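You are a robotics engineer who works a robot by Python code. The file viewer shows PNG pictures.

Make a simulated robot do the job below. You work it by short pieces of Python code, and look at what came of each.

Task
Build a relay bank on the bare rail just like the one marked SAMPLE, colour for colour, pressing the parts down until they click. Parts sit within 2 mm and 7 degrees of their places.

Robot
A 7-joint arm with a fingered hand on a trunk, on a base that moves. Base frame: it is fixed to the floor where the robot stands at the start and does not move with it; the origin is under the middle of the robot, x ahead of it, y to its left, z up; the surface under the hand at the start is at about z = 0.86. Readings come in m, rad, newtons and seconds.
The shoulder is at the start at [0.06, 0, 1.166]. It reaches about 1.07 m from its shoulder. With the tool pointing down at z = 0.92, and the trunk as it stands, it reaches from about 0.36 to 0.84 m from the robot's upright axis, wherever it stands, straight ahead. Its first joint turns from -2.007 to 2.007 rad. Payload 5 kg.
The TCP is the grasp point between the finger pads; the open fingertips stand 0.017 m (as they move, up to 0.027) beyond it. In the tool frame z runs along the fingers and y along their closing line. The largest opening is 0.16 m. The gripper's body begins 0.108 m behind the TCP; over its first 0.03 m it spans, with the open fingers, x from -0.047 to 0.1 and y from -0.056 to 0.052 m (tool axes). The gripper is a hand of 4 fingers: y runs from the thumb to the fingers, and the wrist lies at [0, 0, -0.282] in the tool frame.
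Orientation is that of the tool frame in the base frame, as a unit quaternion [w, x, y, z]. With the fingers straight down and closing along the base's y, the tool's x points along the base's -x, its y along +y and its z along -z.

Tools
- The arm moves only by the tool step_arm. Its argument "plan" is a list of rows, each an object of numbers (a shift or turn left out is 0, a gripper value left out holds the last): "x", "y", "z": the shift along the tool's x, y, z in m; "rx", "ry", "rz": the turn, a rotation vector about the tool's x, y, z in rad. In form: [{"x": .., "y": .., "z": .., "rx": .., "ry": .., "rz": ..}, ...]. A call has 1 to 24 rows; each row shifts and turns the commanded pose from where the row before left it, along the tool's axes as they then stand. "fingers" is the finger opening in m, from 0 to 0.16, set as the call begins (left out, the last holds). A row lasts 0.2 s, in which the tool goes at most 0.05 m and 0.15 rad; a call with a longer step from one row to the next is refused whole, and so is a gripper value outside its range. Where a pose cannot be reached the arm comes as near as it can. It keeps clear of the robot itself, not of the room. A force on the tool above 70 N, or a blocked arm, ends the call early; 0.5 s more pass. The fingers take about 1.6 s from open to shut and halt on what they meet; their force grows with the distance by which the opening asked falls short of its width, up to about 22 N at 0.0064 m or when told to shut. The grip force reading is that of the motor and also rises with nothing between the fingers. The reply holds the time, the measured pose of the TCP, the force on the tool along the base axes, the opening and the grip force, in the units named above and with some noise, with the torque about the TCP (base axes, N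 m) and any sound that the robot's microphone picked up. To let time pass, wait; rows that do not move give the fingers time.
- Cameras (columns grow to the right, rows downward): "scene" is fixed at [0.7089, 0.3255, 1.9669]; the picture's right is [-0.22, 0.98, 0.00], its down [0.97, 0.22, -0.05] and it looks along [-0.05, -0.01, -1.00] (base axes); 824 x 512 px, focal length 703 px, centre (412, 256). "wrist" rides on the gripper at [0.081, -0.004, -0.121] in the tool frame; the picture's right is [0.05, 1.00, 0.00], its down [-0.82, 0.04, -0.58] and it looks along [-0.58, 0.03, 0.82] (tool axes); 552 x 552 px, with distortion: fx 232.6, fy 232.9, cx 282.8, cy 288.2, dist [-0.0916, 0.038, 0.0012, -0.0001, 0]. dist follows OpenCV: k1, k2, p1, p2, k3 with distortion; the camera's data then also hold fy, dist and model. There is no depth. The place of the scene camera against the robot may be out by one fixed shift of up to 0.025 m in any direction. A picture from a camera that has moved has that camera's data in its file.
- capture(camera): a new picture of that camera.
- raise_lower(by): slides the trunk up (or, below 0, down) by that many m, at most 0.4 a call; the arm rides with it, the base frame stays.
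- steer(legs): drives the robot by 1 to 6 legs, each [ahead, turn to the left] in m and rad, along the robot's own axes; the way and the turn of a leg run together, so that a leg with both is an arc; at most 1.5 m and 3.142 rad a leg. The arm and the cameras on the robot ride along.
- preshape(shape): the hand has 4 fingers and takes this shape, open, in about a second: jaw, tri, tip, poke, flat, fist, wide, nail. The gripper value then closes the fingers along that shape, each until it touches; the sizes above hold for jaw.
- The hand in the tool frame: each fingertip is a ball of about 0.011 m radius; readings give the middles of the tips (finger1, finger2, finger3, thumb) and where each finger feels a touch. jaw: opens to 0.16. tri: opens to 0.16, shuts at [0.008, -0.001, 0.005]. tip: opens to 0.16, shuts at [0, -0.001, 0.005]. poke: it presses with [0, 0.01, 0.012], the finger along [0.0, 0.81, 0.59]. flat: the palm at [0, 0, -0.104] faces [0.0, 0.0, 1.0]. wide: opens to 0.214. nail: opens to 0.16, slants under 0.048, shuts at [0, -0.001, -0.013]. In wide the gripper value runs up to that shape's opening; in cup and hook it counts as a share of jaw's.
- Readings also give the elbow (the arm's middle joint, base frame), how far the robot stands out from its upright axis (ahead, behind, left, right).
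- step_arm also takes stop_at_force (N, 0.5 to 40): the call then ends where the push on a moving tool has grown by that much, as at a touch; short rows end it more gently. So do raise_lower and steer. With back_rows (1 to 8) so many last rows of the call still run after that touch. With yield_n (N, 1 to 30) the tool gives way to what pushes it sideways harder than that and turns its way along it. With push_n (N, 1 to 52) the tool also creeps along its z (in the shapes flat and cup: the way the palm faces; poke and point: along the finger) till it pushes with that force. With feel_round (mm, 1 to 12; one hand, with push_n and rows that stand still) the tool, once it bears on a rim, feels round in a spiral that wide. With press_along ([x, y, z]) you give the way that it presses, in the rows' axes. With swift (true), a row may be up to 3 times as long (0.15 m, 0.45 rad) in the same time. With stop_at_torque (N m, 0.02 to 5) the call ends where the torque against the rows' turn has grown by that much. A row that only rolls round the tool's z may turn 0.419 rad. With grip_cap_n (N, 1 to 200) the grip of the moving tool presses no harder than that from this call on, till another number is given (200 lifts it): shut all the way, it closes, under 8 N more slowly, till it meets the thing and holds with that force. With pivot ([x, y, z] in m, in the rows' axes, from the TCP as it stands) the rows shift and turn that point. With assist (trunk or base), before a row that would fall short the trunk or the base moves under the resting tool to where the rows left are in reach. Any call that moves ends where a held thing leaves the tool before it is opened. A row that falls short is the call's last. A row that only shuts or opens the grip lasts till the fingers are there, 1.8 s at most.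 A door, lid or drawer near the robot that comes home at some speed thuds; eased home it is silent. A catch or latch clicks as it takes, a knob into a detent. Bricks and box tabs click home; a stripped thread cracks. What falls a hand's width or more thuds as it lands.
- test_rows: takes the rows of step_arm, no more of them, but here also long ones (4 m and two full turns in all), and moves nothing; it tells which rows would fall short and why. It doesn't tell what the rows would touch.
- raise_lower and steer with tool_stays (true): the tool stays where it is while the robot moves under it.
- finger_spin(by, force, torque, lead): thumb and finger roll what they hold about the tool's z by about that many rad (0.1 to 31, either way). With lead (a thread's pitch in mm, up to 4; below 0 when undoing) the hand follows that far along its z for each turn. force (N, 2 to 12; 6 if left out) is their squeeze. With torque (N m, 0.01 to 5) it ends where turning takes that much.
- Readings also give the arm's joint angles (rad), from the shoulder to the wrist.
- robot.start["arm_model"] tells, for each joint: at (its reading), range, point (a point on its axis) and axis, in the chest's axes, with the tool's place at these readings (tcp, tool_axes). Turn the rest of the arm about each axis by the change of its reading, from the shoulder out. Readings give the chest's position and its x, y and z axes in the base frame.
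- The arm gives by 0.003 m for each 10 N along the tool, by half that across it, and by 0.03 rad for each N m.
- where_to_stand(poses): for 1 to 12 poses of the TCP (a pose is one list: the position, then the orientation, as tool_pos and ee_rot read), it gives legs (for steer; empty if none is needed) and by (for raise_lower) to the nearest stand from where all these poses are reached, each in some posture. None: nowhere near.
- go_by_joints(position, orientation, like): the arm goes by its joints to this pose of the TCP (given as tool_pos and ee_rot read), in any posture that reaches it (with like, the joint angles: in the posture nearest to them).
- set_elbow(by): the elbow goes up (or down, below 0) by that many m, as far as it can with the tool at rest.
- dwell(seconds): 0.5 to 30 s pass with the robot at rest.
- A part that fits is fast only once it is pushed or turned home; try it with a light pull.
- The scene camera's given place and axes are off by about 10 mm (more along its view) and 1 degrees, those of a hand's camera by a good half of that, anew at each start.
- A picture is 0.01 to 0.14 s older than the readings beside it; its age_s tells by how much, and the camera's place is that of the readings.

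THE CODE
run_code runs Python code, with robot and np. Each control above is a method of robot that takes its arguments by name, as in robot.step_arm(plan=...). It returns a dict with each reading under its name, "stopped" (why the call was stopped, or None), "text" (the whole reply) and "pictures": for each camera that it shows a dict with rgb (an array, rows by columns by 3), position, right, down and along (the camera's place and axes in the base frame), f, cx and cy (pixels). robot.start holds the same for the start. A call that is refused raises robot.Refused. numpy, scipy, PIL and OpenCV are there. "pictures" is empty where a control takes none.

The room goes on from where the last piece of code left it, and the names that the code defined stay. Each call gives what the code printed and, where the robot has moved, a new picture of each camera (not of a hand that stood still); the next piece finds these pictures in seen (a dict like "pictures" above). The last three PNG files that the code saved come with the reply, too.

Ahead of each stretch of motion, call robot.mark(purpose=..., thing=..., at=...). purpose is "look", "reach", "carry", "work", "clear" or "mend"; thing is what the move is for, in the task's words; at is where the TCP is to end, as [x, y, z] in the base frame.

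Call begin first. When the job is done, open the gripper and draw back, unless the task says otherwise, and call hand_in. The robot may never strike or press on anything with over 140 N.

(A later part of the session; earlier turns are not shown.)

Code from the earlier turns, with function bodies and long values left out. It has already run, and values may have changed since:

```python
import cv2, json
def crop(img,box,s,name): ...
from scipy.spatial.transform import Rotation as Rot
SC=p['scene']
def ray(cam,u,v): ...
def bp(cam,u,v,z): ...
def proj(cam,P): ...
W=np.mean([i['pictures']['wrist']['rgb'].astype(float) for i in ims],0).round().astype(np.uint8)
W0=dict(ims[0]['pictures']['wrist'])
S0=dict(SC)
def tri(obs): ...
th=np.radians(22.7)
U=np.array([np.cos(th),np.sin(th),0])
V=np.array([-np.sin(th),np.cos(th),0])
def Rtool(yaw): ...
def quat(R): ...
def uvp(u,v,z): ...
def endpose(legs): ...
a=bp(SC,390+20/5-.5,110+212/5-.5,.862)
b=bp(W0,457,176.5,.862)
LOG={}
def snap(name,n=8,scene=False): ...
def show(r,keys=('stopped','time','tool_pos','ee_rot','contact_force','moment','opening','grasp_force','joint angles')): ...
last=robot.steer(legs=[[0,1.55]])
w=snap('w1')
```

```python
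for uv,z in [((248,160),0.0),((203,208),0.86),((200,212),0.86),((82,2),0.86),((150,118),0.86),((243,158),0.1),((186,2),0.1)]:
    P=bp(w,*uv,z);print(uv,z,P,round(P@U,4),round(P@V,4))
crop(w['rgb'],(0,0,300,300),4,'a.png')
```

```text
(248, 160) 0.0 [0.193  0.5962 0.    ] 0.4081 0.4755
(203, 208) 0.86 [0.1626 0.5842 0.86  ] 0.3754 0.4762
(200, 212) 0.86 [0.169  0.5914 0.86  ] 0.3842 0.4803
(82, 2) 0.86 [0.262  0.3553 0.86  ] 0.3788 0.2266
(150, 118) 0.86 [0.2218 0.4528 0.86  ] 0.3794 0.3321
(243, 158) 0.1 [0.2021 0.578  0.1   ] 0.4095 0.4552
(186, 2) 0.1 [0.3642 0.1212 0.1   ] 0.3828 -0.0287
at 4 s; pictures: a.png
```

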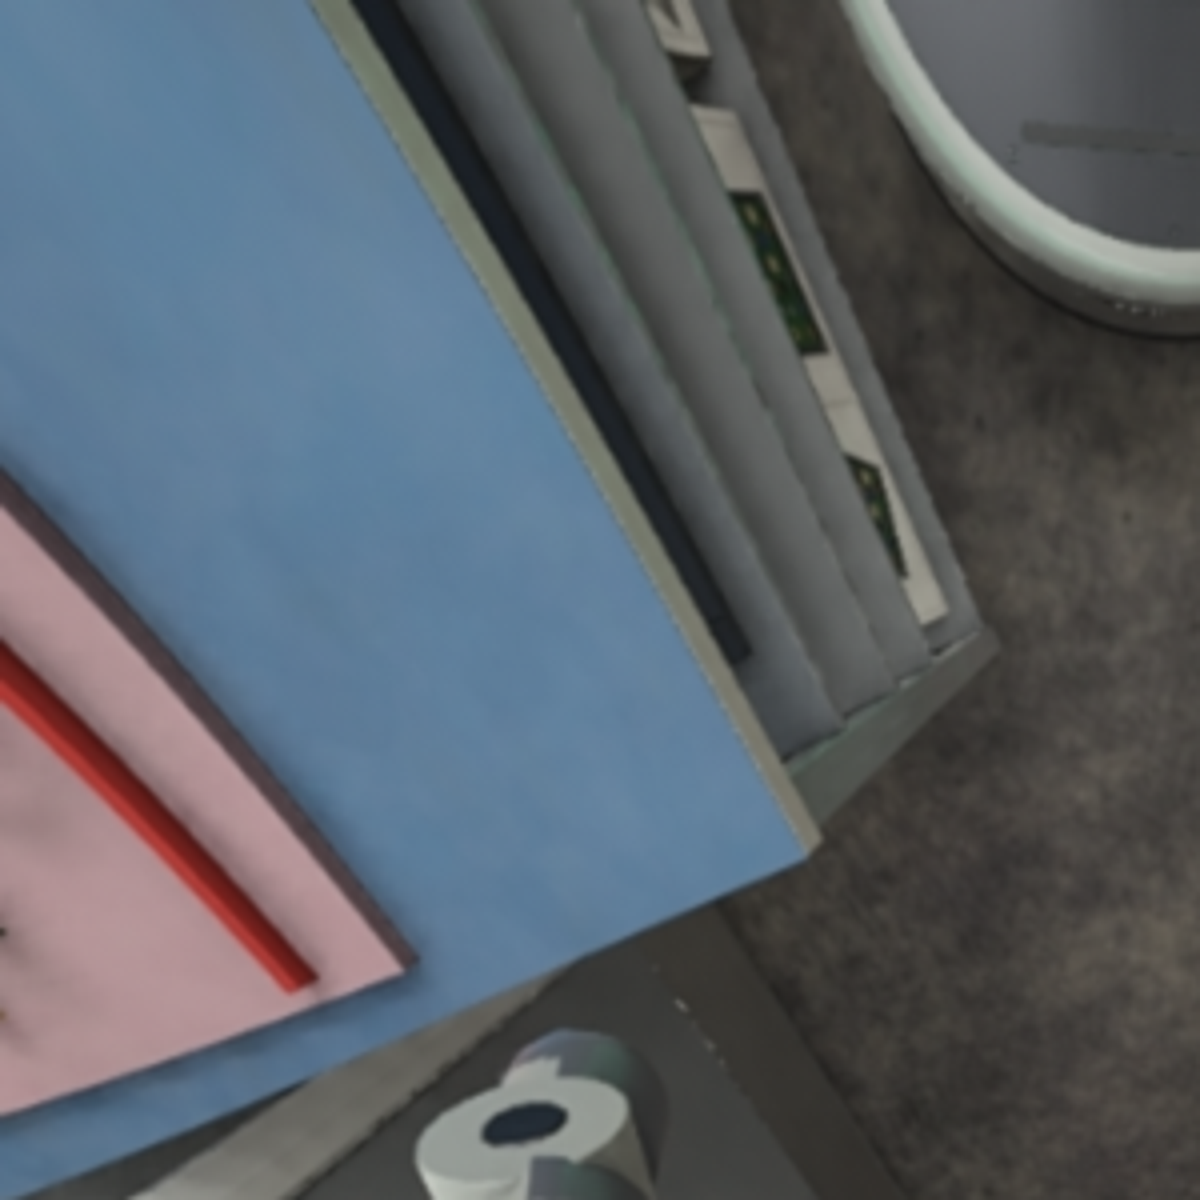

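```python
last=robot.steer(legs=[[0.163,0],[0,-1.07]])
print(last['text'])
w=snap('w2')
print(w['position'])
c=np.array(last['chest position']);print(c@U,c@V)
```

```text
time: 8.4
tool_pos: [0.4931, 0.4009, 1.1468]
ee_rot: [0.0, -0.237, 0.972, 0.0]
contact_force: [-0.2, 0.6, 0.1]
moment: [-0.02, -0.02, -0.01]
opening: 0.16
grasp_force: 0.0
shape: jaw
fingertips: [[0.0295, 0.0906, 0.0065], [-0.0005, 0.0902, 0.0057], [-0.0295, 0.0901, 0.0061], [0.0001, -0.0923, 0.0038]]
joint angles: [0.482, 0.199, 0.51, 1.784, -0.504, 1.405, -1.911]
elbow: [0.1636, 0.2115, 1.541]
trunk travel left (down, up): [-0.775, 0.215]
robot x, y, heading: [0.0081, 0.162, 0.477]
stands out: [0.604, 0.302, 0.345, 0.345]
chest position: [0.0024, 0.1625, 1.1666]
chest axes: [[0.8875, 0.4609, -0.0001], [-0.4609, 0.8875, -0.0003], [-0.0001, 0.0003, 1.0]]
[0.4224 0.3599 1.2675]
0.06492382329239677 0.14898626503506168
at 8 s; pictures: scene, wrist
```

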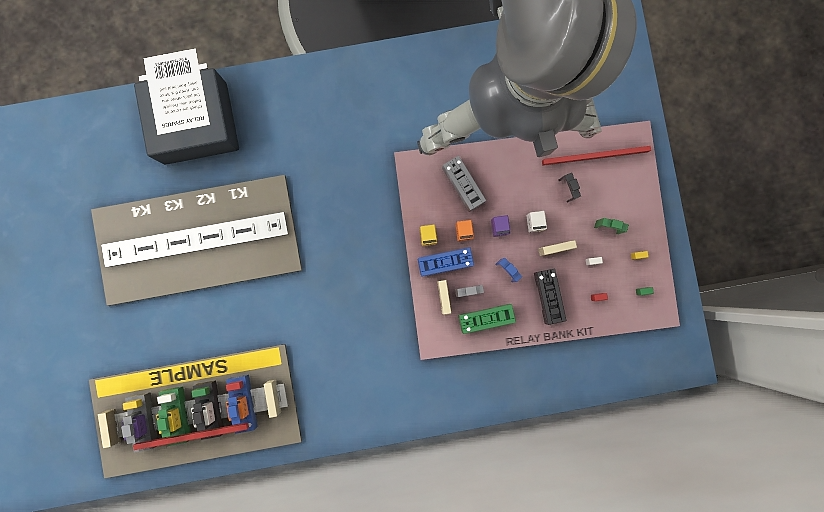

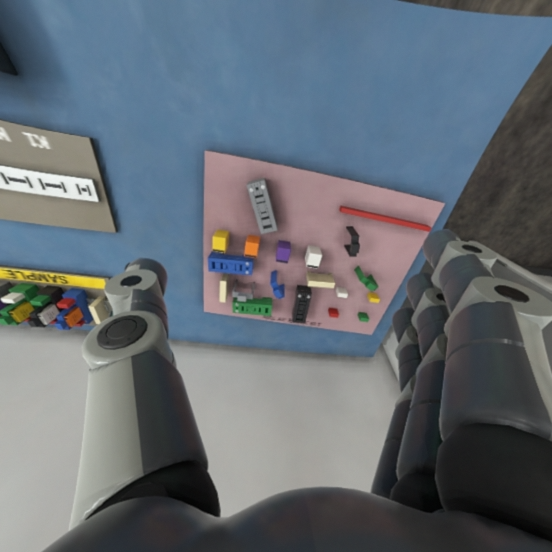

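```python
crop(w['rgb'],(195,140,455,345),6,'a.png')
crop(w['rgb'],(0,110,140,345),6,'b.png')
AM=robot.start['arm_model']
q0=np.array(AM['at']);AX=np.array(AM['axis']);AX/=np.linalg.norm(AX,axis=1)[:,None];PT=np.array(AM['point']);RG=np.array(AM['range'])
def fk(q,chest=None):
    R=np.eye(3);t=np.zeros(3)
    for i in range(7):
        Ri=Rot.from_rotvec(AX[i]*(q[i]-q0[i])).as_matrix();ti=PT[i]-Ri@PT[i]
        t=R@ti+t;R=R@Ri
    P=R@np.array(AM['tcp'])+t;Rt=R@np.array(AM['tool_axes']).T
    if chest is not None:
        cp,ca=chest;C=np.array(ca).T
        return np.array(cp)+C@P,C@Rt
    return P,Rt
def Rq(q): return Rot.from_quat([q[1],q[2],q[3],q[0]]).as_matrix()
for k in ['w0','w1','w2']:
    d=LOG[k];r=d['read'];P,R=fk(r['joint angles'],(r['chest position'],r['chest axes']))
    Rc=np.c_[d['right'],d['down'],d['along']]
    print(k,P,r['tool_pos'],'cam in tool',Rq(r['ee_rot']).T@(d['position']-r['tool_pos']),R.T@(d['position']-P));print((R.T@Rc).T.ravel(),(Rq(r['ee_rot']).T@Rc).T.ravel())
```

```text
w0 [ 0.5449 -0.0156  1.1464] [0.5446, -0.0158, 1.1454] cam in tool [ 0.0824 -0.0039 -0.1208] [ 0.0825 -0.0043 -0.12  ]
[ 0.051   0.9987  0.     -0.8169  0.0417 -0.5751 -0.5744  0.0293  0.818 ] [ 0.0512  0.9987  0.0014 -0.8158  0.0426 -0.5767 -0.576   0.0284  0.8169]
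w1 [0.0253 0.5449 1.1463] [0.0261, 0.5444, 1.1457] cam in tool [ 0.0804 -0.0025 -0.1213] [ 0.081  -0.003  -0.1206]
[ 0.0528  0.9986 -0.0005 -0.8156  0.0428 -0.577  -0.5762  0.0309  0.8167] [ 0.0543  0.9985 -0.0014 -0.8162  0.0435 -0.5761 -0.5752  0.0324  0.8174]
w2 [0.493  0.3995 1.146 ] [0.4931, 0.4009, 1.1468] cam in tool [ 0.0816 -0.0039 -0.1207] [ 0.0812 -0.0027 -0.1213]
[ 0.0535  0.9986  0.0006 -0.8146  0.0439 -0.5784 -0.5776  0.0304  0.8157] [ 0.0523  0.9987  0.0001 -0.8159  0.0427 -0.5766 -0.5758  0.0301  0.817 ]
at 8 s; pictures: a.png, b.png
```

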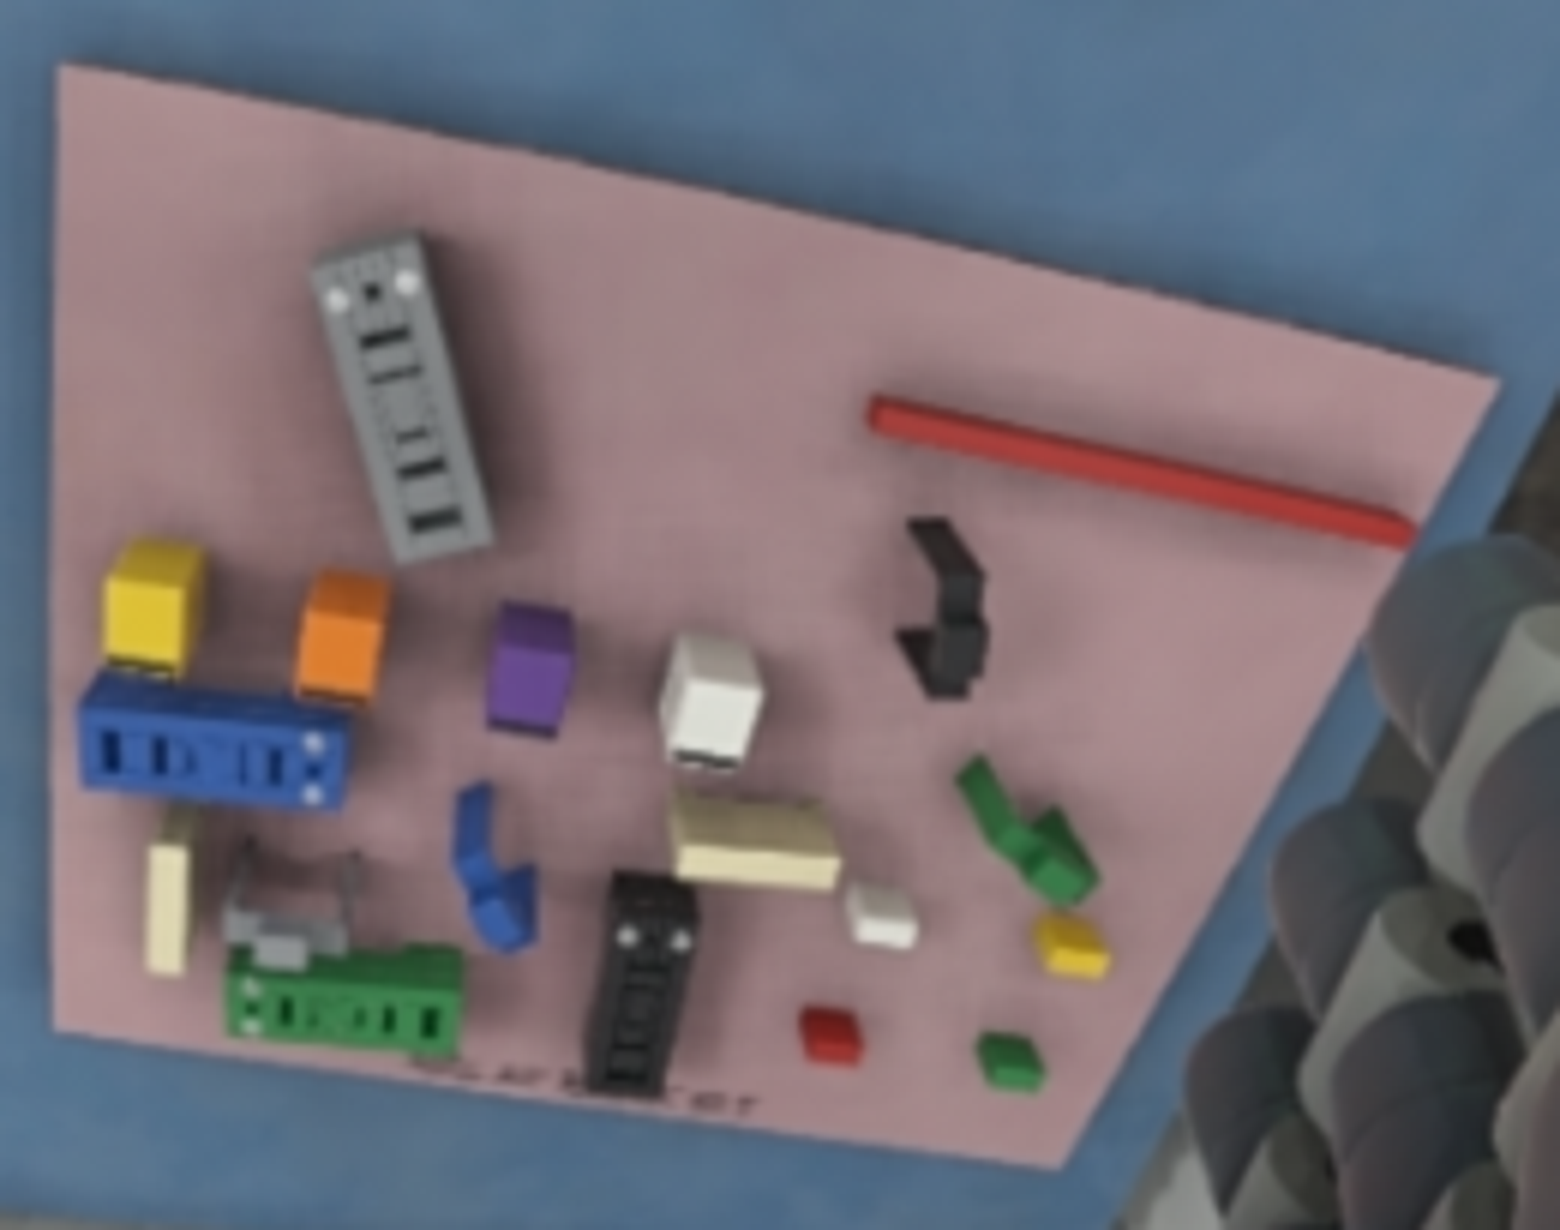

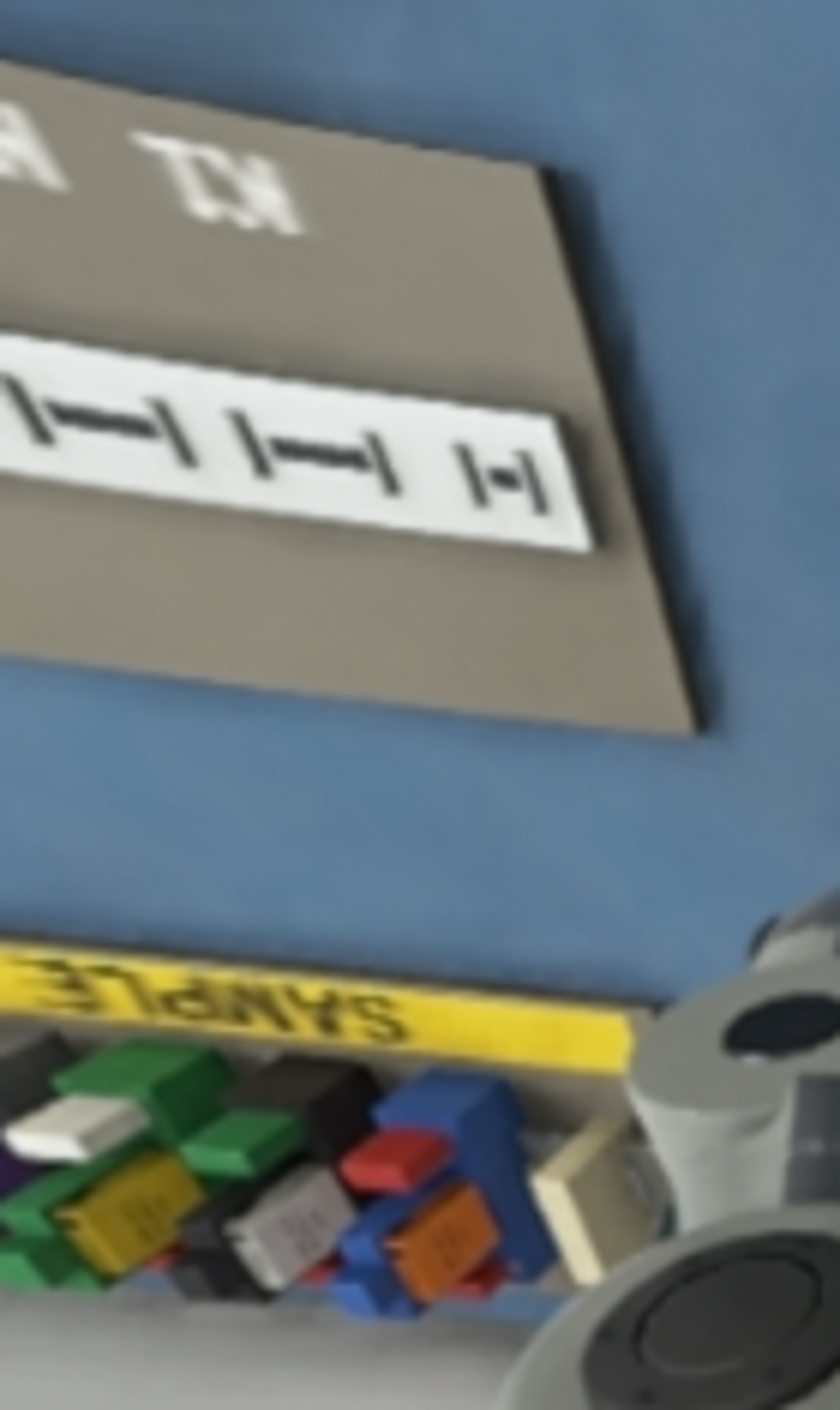

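```python
T=[];C=[];J=[];Q=[];RC=[]
for i in range(12):
    r=robot.dwell(seconds=0.5);c=robot.capture(camera='wrist')['pictures']['wrist']
    T.append(r['tool_pos']);C.append(c['position']);J.append(r['joint angles']);Q.append(r['ee_rot']);RC.append(np.c_[c['right'],c['down'],c['along']])
T=np.array(T);C=np.array(C);print(T.mean(0),T.std(0),C.mean(0),C.std(0),np.std(J,0),np.mean(Q,0),np.std(Q,0),np.std(RC,0))
print(C);print(r['text'])
```

```text
[0.4935 0.3997 1.1463] [0.0002 0.0007 0.0002] [0.4221 0.3594 1.2668] [0.0001 0.0003 0.0003] [0.0007 0.     0.     0.     0.     0.0007 0.0007] [ 0.    -0.238  0.971  0.   ] [0. 0. 0. 0.] [[0.0004 0.0003 0.0008]
 [0.0003 0.0003 0.0003]
 [0.0005 0.0005 0.0004]]
[[0.4223 0.3601 1.2674]
 [0.4223 0.3602 1.2674]
 [0.4221 0.3593 1.2667]
 [0.4221 0.3593 1.2667]
 [0.4221 0.3593 1.2667]
 [0.4221 0.3593 1.2667]
 [0.4221 0.3593 1.2667]
 [0.4221 0.3593 1.2667]
 [0.4221 0.3593 1.2667]
 [0.4221 0.3593 1.2667]
 [0.4221 0.3593 1.2667]
 [0.4221 0.3593 1.2667]]
time: 14.5
tool_pos: [0.4936, 0.3994, 1.1462]
ee_rot: [0.0, -0.238, 0.971, 0.0]
contact_force: [-0.1, -1.1, 0.4]
mean force: [0.08, 0.51, -0.33]
moment: [0.02, -0.03, -0.01]
opening: 0.16
grasp_force: 0.0
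shape: jaw
fingertips: [[0.0295, 0.0906, 0.0065], [-0.0005, 0.0902, 0.0057], [-0.0295, 0.0901, 0.0061], [0.0001, -0.0923, 0.0038]]
joint angles: [0.482, 0.197, 0.51, 1.784, -0.504, 1.403, -1.913]
elbow: [0.1636, 0.2115, 1.541]
trunk travel left (down, up): [-0.775, 0.215]
robot x, y, heading: [0.0081, 0.162, 0.479]
stands out: [0.603, 0.302, 0.345, 0.345]
chest position: [0.0025, 0.1623, 1.1666]
chest axes: [[0.8869, 0.4619, -0.0001], [-0.4619, 0.8869, 0.0], [0.0, 0.0001, 1.0]]
at 14 s; pictures: scene, wrist
```

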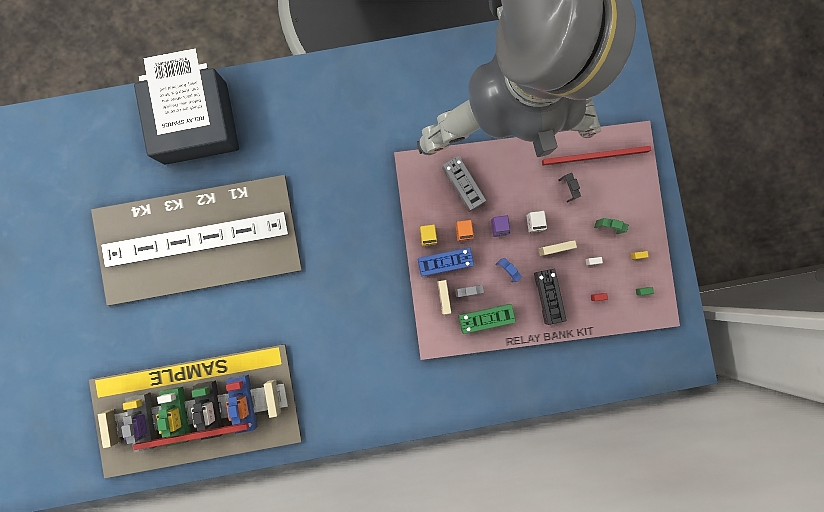

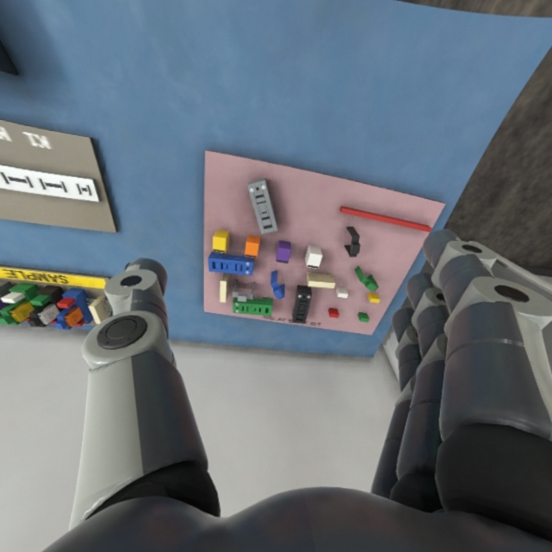

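```python
last=r
wb=snap('w2b')
a=cv2.cvtColor(LOG['w2']['rgb'],cv2.COLOR_RGB2GRAY).astype(np.float32)[140:340,200:420];b=cv2.cvtColor(wb['rgb'],cv2.COLOR_RGB2GRAY).astype(np.float32)[140:340,200:420]
M=np.eye(2,3,dtype=np.float32);cv2.findTransformECC(a,b,M,cv2.MOTION_TRANSLATION);print(M)
Pm=np.array([0.6,0.5,0.87]);print(proj(LOG['w2'],Pm),proj(wb,Pm))
robot.mark(purpose='reach',thing='blue socket',at=[0.655,0.388,0.89])
last=robot.preshape(shape='tip')
print(last['text'])
```

```text
[[1.     0.     0.2653]
 [0.     1.     0.1355]]
[[298.6544 264.5842]] [[299.2218 264.6493]]
time: 15.4
tool_pos: [0.4936, 0.3994, 1.1462]
ee_rot: [0.0, -0.238, 0.971, 0.0]
contact_force: [-0.5, -0.2, 0.3]
moment: [0.01, 0.0, 0.01]
opening: 0.16
grasp_force: 0.0
shape: tip
fingertips: [[0.0301, 0.1223, -0.0122], [-0.0005, 0.0902, 0.0057], [-0.0299, 0.1216, -0.0118], [-0.0006, -0.093, 0.004]]
joint angles: [0.482, 0.197, 0.51, 1.784, -0.504, 1.403, -1.913]
elbow: [0.1636, 0.2115, 1.541]
trunk travel left (down, up): [-0.775, 0.215]
robot x, y, heading: [0.0081, 0.162, 0.479]
stands out: [0.603, 0.302, 0.345, 0.345]
chest position: [0.0025, 0.1623, 1.1666]
chest axes: [[0.8869, 0.4619, -0.0001], [-0.4619, 0.8869, 0.0], [0.0, 0.0001, 1.0]]
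at 15 s; pictures: scene, wrist
```

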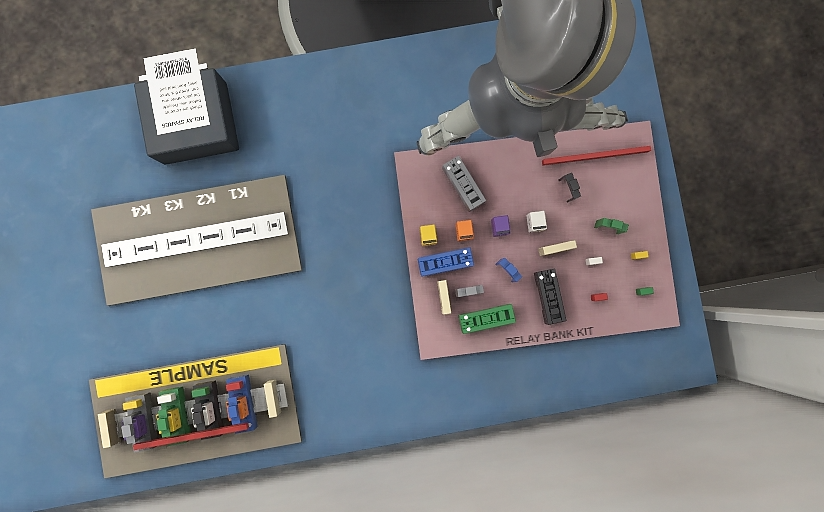

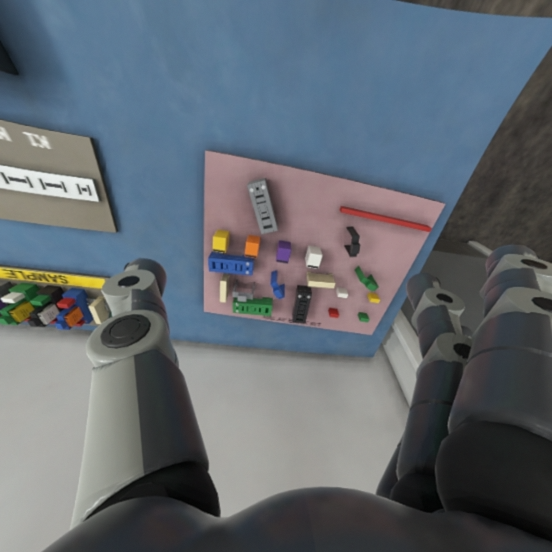

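```python
from scipy.interpolate import PchipInterpolator
def Rcam(d):
    R=np.c_[d['right'],d['down'],d['along']];u,s,vt=np.linalg.svd(R);return u@vt
def Rmean(Rs,w=None): return Rot.from_matrix(np.array(Rs)).mean(weights=w).as_matrix()
def orth(R):
    u,s,vt=np.linalg.svd(R);return u@vt
def yaw_of(R): return np.arctan2(-R[0,1],R[1,1])
GAM=[np.radians(27.5)]   # unwrapped tool yaw
def cur():
    r=last
    P,R=fk(r['joint angles'],(r['chest position'],r['chest axes']))
    R2=Rq(r['ee_rot'])
    Pm=0.7*np.array(r['tool_pos'])+0.3*P; Rm=Rmean([orth(R),R2],[.4,.6])
    y=yaw_of(Rm);y+=2*np.pi*np.round((GAM[0]-y)/(2*np.pi));GAM[0]=y
    return Pm,Rm,y
def rows_from(P0,R0,Ps,Rs):
    rows=[]
    for P,R in zip(Ps,Rs):
        d=R0.T@(P-P0);rv=Rot.from_matrix(R0.T@R).as_rotvec()
        rows.append(dict(x=float(d[0]),y=float(d[1]),z=float(d[2]),rx=float(rv[0]),ry=float(rv[1]),rz=float(rv[2])))
        P0,R0=P,R
    return rows
def bez(C,t):
    C=[np.array(c,float) for c in C];t=t[:,None];B=[np.repeat(c[None],len(t),0) for c in C]
    while len(B)>1: B=[(1-t)*B[i]+t*B[i+1] for i in range(len(B)-1)]
    return B[0]
def plan_path(pts,yaw,turn=(0,1),vmax=0.045,wmax=0.14,rad=0.05,nmin=2,tilt=None,P0R0=None):
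    """polyline from the present pose through pts with rounded corners; yaw is turned over the share 'turn' of the way"""
    P0,R0,y0=cur() if P0R0 is None else P0R0
    Q=[P0]+[np.array(q,float) for q in pts]
    D=[Q[0][None]]
    for i in range(1,len(Q)-1):
        a=Q[i-1]-Q[i];b=Q[i+1]-Q[i];la,lb=np.linalg.norm(a),np.linalg.norm(b)
        ra=min(rad,la*(0.5 if i>1 else 0.55));rb=min(rad,lb*(0.5 if i<len(Q)-2 else 0.9))
        D.append(bez([Q[i]+a/la*ra,Q[i],Q[i]+b/lb*rb],np.linspace(0,1,20)))
    D.append(Q[-1][None]);D=np.vstack(D)
    s=np.r_[0,np.cumsum(np.linalg.norm(np.diff(D,axis=0),axis=1)+1e-9)]
    f=np.linspace(0,1,600);X=np.c_[[np.interp(f*s[-1],s,D[:,k]) for k in range(3)]].T
    g=np.clip((f-turn[0])/(turn[1]-turn[0]),0,1)
    Y=y0+(yaw-y0)*g
    cost=np.maximum(np.linalg.norm(np.diff(X,axis=0),axis=1)/vmax,np.abs(np.diff(Y))/wmax);c=np.r_[0,np.cumsum(cost+1e-9)]
    n=nmin
    while True:
        prof=np.minimum(1,np.minimum(np.arange(n)+0.8,n-np.arange(n)-0.4)/2.2)
        if prof.sum()>=c[-1] or (n>=24 and c[-1]<=24 ): break
        n+=1
    if prof.sum()<c[-1]:
        while prof.sum()<c[-1]: prof=np.minimum(1,prof*1.05)
    cs=np.cumsum(prof)/prof.sum()*c[-1];ff=np.interp(cs,c,f)
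    Ps=np.c_[[np.interp(ff,f,X[:,k]) for k in range(3)]].T;Ys=np.interp(ff,f,Y)
    e0=Rot.from_matrix(Rtool(y0).T@R0).as_rotvec();e1=np.zeros(3) if tilt is None else np.array(tilt,float)
    Rs=[Rtool(y)@Rot.from_rotvec(e0*(1-k)+e1*k).as_matrix() for y,k in zip(Ys,ff)]
    return rows_from(P0,R0,Ps,Rs),Ps,Ys
def run(rows,yaw=None,**kw):
    global last
    for i in range(0,len(rows),24):
        last=robot.step_arm(plan=rows[i:i+24],**kw)
        if last['stopped']: break
    if yaw is not None: GAM[0]=yaw
    return last
def go(pts,yaw,turn=(0,1),vmax=0.045,rad=0.05,nmin=2,tilt=None,**kw):
    rows,Ps,Ys=plan_path(pts,yaw,turn,vmax,rad=rad,nmin=nmin,tilt=tilt)
    r=run(rows,yaw,**kw);brief();return r
def brief():
    P,R,y=cur();r=last
    tl=Rot.from_matrix(Rtool(y).T@R).as_rotvec()
    print('t',r['time'],'P',P,'yaw %.2f'%np.degrees(y),'tilt',tl[:2],'F',r['contact_force'],r.get('mean force',''),'M',r['moment'],'op',r['opening'],'g',r['grasp_force'],'j',r['joint angles'],'STOP' if r['stopped'] else '',r['stopped'] or '')
    extra=[l for l in r['text'].split('\n') if l.split(':')[0] not in ('time','tool_pos','ee_rot','contact_force','moment','opening','grasp_force','shape','fingertips','joint angles','elbow','trunk travel left (down, up)','robot x, y, heading','stands out','chest position','chest axes','mean force')]
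    if extra: print('   ',extra)
go([[0.60,0.39,1.03]],np.radians(24),fingers=0.104)
print(last['fingertips'])
w=snap('w3')
crop(w['rgb'],(120,90,552,400),3.5,'a.png')
```

```text
t 17.1 P [0.5985 0.3896 1.0303] yaw 24.00 tilt [0.0015 0.0021] F [1.0, 0.6, 0.2]  M [0.0, 0.0, -0.06] op 0.0982 g 0.1 j [0.438, 0.546, 0.421, 1.609, -0.588, 1.225, -1.791]  
    ["joints allow a turn about the tool's z of: [6.283, -1.396]"]
[[0.0296, 0.123, -0.0125], [0.0, 0.0546, 0.0059], [-0.03, 0.1228, -0.0124], [0.0002, -0.065, 0.0049]]
at 17 s; pictures: scene, wrist, a.png
```

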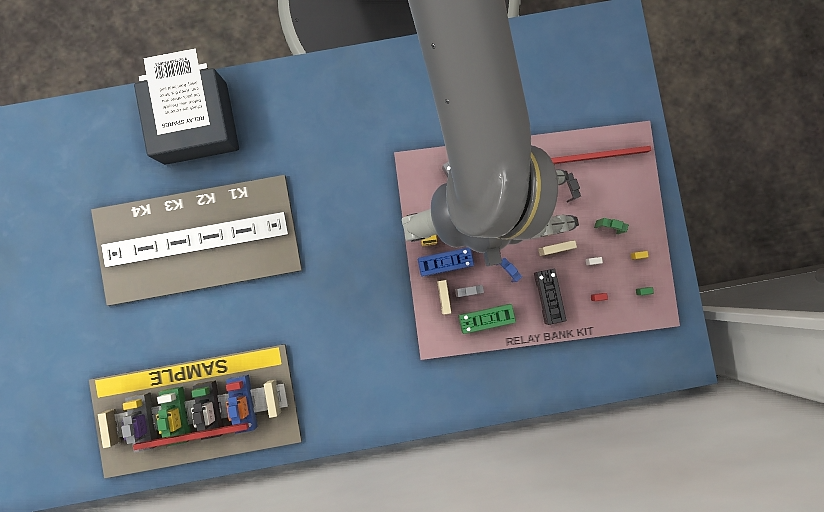

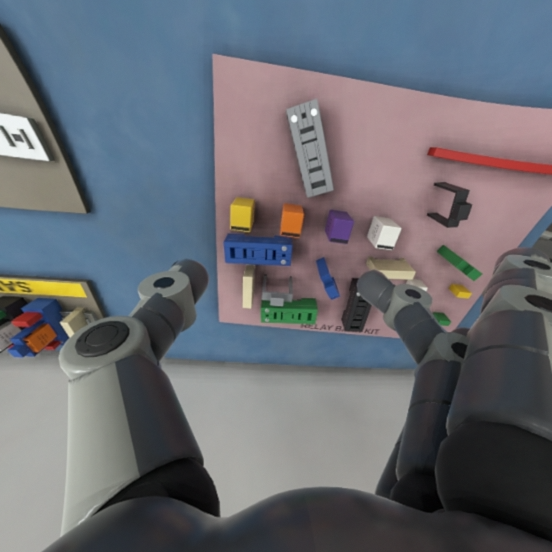

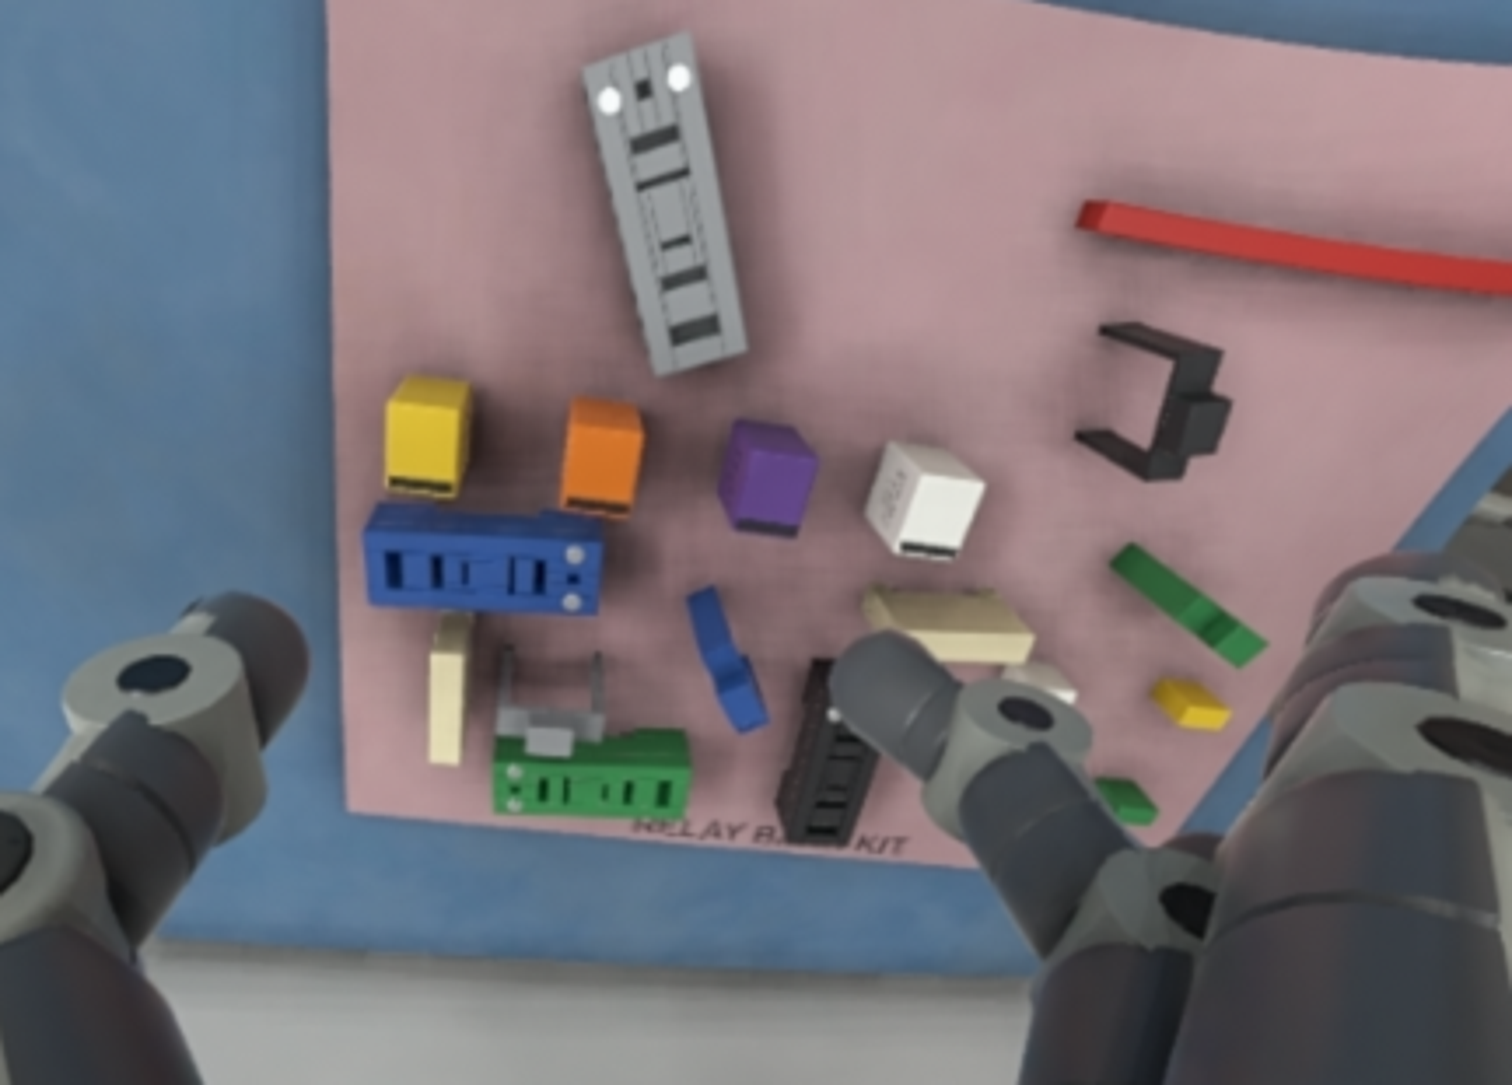

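```python
last=robot.dwell(seconds=0.5);brief();print(last['fingertips']);w=snap('w3')
from scipy.optimize import least_squares
def cp(o,s,X,Y): return (o[0]+X/s-.5,o[1]+Y/s-.5)
k5=lambda X,Y:cp((390,110),5,X,Y); r6=lambda X,Y:cp((80,160),6,X,Y); s6=lambda X,Y:cp((80,330),6,X,Y)
a2=lambda X,Y:cp((195,140),6,X,Y); b2=lambda X,Y:cp((0,110),6,X,Y); a3=lambda X,Y:cp((120,90),3.5,X,Y); a0=lambda X,Y:cp((190,200),7,X,Y); b0=lambda X,Y:cp((432,130),7,X,Y); a1=lambda X,Y:cp((0,0),4,X,Y)
OBS={'m1':dict(s0=k5(20,212),w2=a2(59,63),w3=(212.5,54),w0=b0(212,331)),'m2':dict(s0=k5(1301,54),w2=a2(1502,379),w1=a1(405,969)),'m3':dict(s0=k5(1450,1078),w2=a2(1060,1169)),'m4':dict(s0=k5(152,1250),w2=a2(54,1029),w3=a3(347,811)),
'gs1':dict(s0=k5(293,290),w2=a2(337,300),w3=a3(609,101),w0=b0(645,420)),'gs2':dict(s0=k5(344,259),w2=a2(406,281),w3=a3(678,77),w0=b0(744,363)),
'bs1':dict(s0=k5(375,709),w2=a2(315,742),w3=a3(575,554),w0=b0(526,910)),'bs2':dict(s0=k5(387,768),w2=a2(314,794),w3=a3(572,601),w0=b0(517,962)),
'ns1':dict(s0=k5(380,1036),w2=a2(251,987),w3=a3(515,771)),'ns2':dict(s0=k5(393,1097),w2=a2(250,1025),w3=a3(515,804)),
'ks1':dict(s0=k5(756,836),w2=a2(627,935),w3=a3(834,713)),'ks2':dict(s0=k5(815,824),w2=a2(682,941)),
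'b1':dict(s0=r6(68,296),w0=a0(100,447)),'b2':dict(s0=r6(1228,90),w0=a0(1170,90),w2=b2(538,168)),'b3':dict(s0=r6(1327,658),w0=a0(1252,565),w2=b2(697,737)),'b4':dict(s0=r6(162,872),w0=a0(333,826)),
'e4':dict(s0=r6(207,563),w0=a0(298,641)),'k4':dict(s0=r6(393,528),w0=a0(444,598)),'k3':dict(s0=r6(588,493),w0=a0(609,549)),'k2':dict(s0=r6(785,459),w0=a0(778,497),w2=b2(102,420)),'k1':dict(s0=r6(981,424),w0=a0(953,445),w2=b2(322,455)),'e1':dict(s0=r6(1165,390),w0=a0(1124,394),w2=b2(505,478)),
'r2':dict(s0=r6(1224,312),w0=a0(1178,316),w2=b2(555,415)),'r3':dict(s0=r6(1247,443),w0=a0(1201,424),w2=b2(594,551)),'r1':dict(s0=r6(128,507),w0=a0(219,612)),'r4':dict(s0=r6(151,643),w0=a0(275,702)),
'gc1':dict(s0=k5(404,498),w2=a2(398,565),w3=a3(660,377)),'gc2':dict(s0=k5(481,455),w2=a2(494,545),w3=a3(747,350)),'gc3':dict(s0=k5(345,230),w2=a2(417,238),w3=a3(689,32)),'gc4':dict(s0=k5(270,275),w2=a2(312,266),w3=a3(583,67)),
'yt':dict(s0=k5(153,577),w2=a2(107,592),w3=a3(388,406)),'wt':dict(s0=k5(773,506),w2=a2(761,686),w3=a3(984,484)),'st':dict(s0=k5(283,850),w2=a2(189,846),w3=a3(465,653)),
}
def corrected(d,c):
    R=Rcam(d);R2=R@Rot.from_rotvec(c[3:6]).as_matrix();e=dict(d);e['position']=d['position']+R@c[:3];e['right'],e['down'],e['along']=R2.T;return e
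names=list(OBS)
X0=np.array([bp(LOG['s0'],*OBS[n]['s0'],0.88)+0.015*U+0.02*V for n in names])
def res(x):
    cs=x[:6];cw=x[6:12];X=x[12:].reshape(-1,3);out=[cs[:3]/0.03,cs[3:]/0.02,cw[:3]/0.005,cw[3:]/0.01]
    cams={k:corrected(LOG[k],cs if k[0]=='s' else cw) for k in ['s0','w0','w1','w2','w3']}
    for n,P in zip(names,X):
        for k,uv in OBS[n].items(): out.append((proj(cams[k],P)[0]-uv)/0.4)
    return np.concatenate(out)
sol=least_squares(res,np.r_[np.zeros(12),X0.ravel()],loss='soft_l1',x_scale=0.01)
print(sol.x[:12],np.sqrt(np.mean(sol.fun**2)))
cov=np.linalg.inv(sol.jac.T@sol.jac);print(np.sqrt(np.diag(cov))[:12])
XP=dict(zip(names,sol.x[12:].reshape(-1,3)))
for n in names: print(n,XP[n],round(XP[n]@U,4),round(XP[n]@V,4))
```

```text
t 17.6 P [0.5984 0.3896 1.0302] yaw 23.98 tilt [0.0018 0.0019] F [-0.3, 0.3, 0.1] [-0.26, 0.02, -0.2] M [-0.01, -0.01, 0.01] op 0.1026 g 0.0 j [0.438, 0.545, 0.421, 1.611, -0.588, 1.223, -1.789]  
[[0.0303, 0.1199, -0.012], [0.0001, 0.0617, 0.0055], [-0.0296, 0.12, -0.0113], [0.0004, -0.0639, 0.004]]
[-0.0015 -0.0047  0.0146 -0.0098  0.0158  0.0031 -0.0031 -0.0026 -0.0024 -0.005   0.0005 -0.0007] 0.511215308864475
[0.0046 0.0093 0.0062 0.0082 0.0035 0.0026 0.0026 0.0039 0.0049 0.0021 0.0011 0.0027]
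m1 [0.5032 0.2672 0.8735] 0.5674 0.0523
m2 [0.3681 0.6449 0.8748] 0.5884 0.4529
m3 [0.6698 0.7517 0.8788] 0.908 0.435
m4 [0.8056 0.3746 0.8779] 0.8877 0.0347
gs1 [0.5133 0.3536 0.9   ] 0.61 0.1281
gs2 [0.5008 0.3667 0.8989] 0.6035 0.145
bs1 [0.6317 0.4044 0.9007] 0.7389 0.1293
bs2 [0.6481 0.4117 0.9014] 0.7567 0.1297
ns1 [0.7268 0.426  0.9036] 0.8349 0.1125
ns2 [0.7437 0.4335 0.903 ] 0.8534 0.113
ks1 [0.6446 0.5236 0.9029] 0.7967 0.2343
ks2 [0.637  0.5404 0.903 ] 0.7962 0.2527
b1 [ 0.6892 -0.167   0.871 ] 0.5714 -0.4201
b2 [0.5736 0.1097 0.8706] 0.5715 -0.1201
b3 [0.7109 0.1667 0.8715] 0.7202 -0.1205
b4 [ 0.8268 -0.1089  0.8734] 0.7207 -0.4195
e4 [ 0.7478 -0.1136  0.8791] 0.646 -0.3934
k4 [ 0.7291 -0.0696  0.8803] 0.6457 -0.3456
k3 [ 0.7097 -0.0232  0.8809] 0.6458 -0.2953
k2 [0.6903 0.0229 0.8807] 0.6457 -0.2452
k1 [0.6715 0.0693 0.8796] 0.6462 -0.1952
e1 [0.6529 0.1128 0.8799] 0.6459 -0.1479
r2 [0.63   0.1226 0.8782] 0.6285 -0.13
r3 [0.6616 0.1362 0.8794] 0.6629 -0.1297
r1 [ 0.7382 -0.1362  0.8795] 0.6285 -0.4105
r4 [ 0.7704 -0.1222  0.8802] 0.6636 -0.41
gc1 [0.5678 0.3997 0.9036] 0.678 0.1496
gc2 [0.5497 0.4195 0.9009] 0.669 0.1749
gc3 [0.4912 0.3646 0.8967] 0.5938 0.1468
gc4 [0.5099 0.3445 0.8984] 0.6034 0.121
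yt [0.6084 0.3315 0.9153] 0.6892 0.071
wt [0.5468 0.5074 0.9072] 0.7003 0.2571
st [0.6791 0.3853 0.9109] 0.7752 0.0933
at 18 s; pictures: scene, wrist
```

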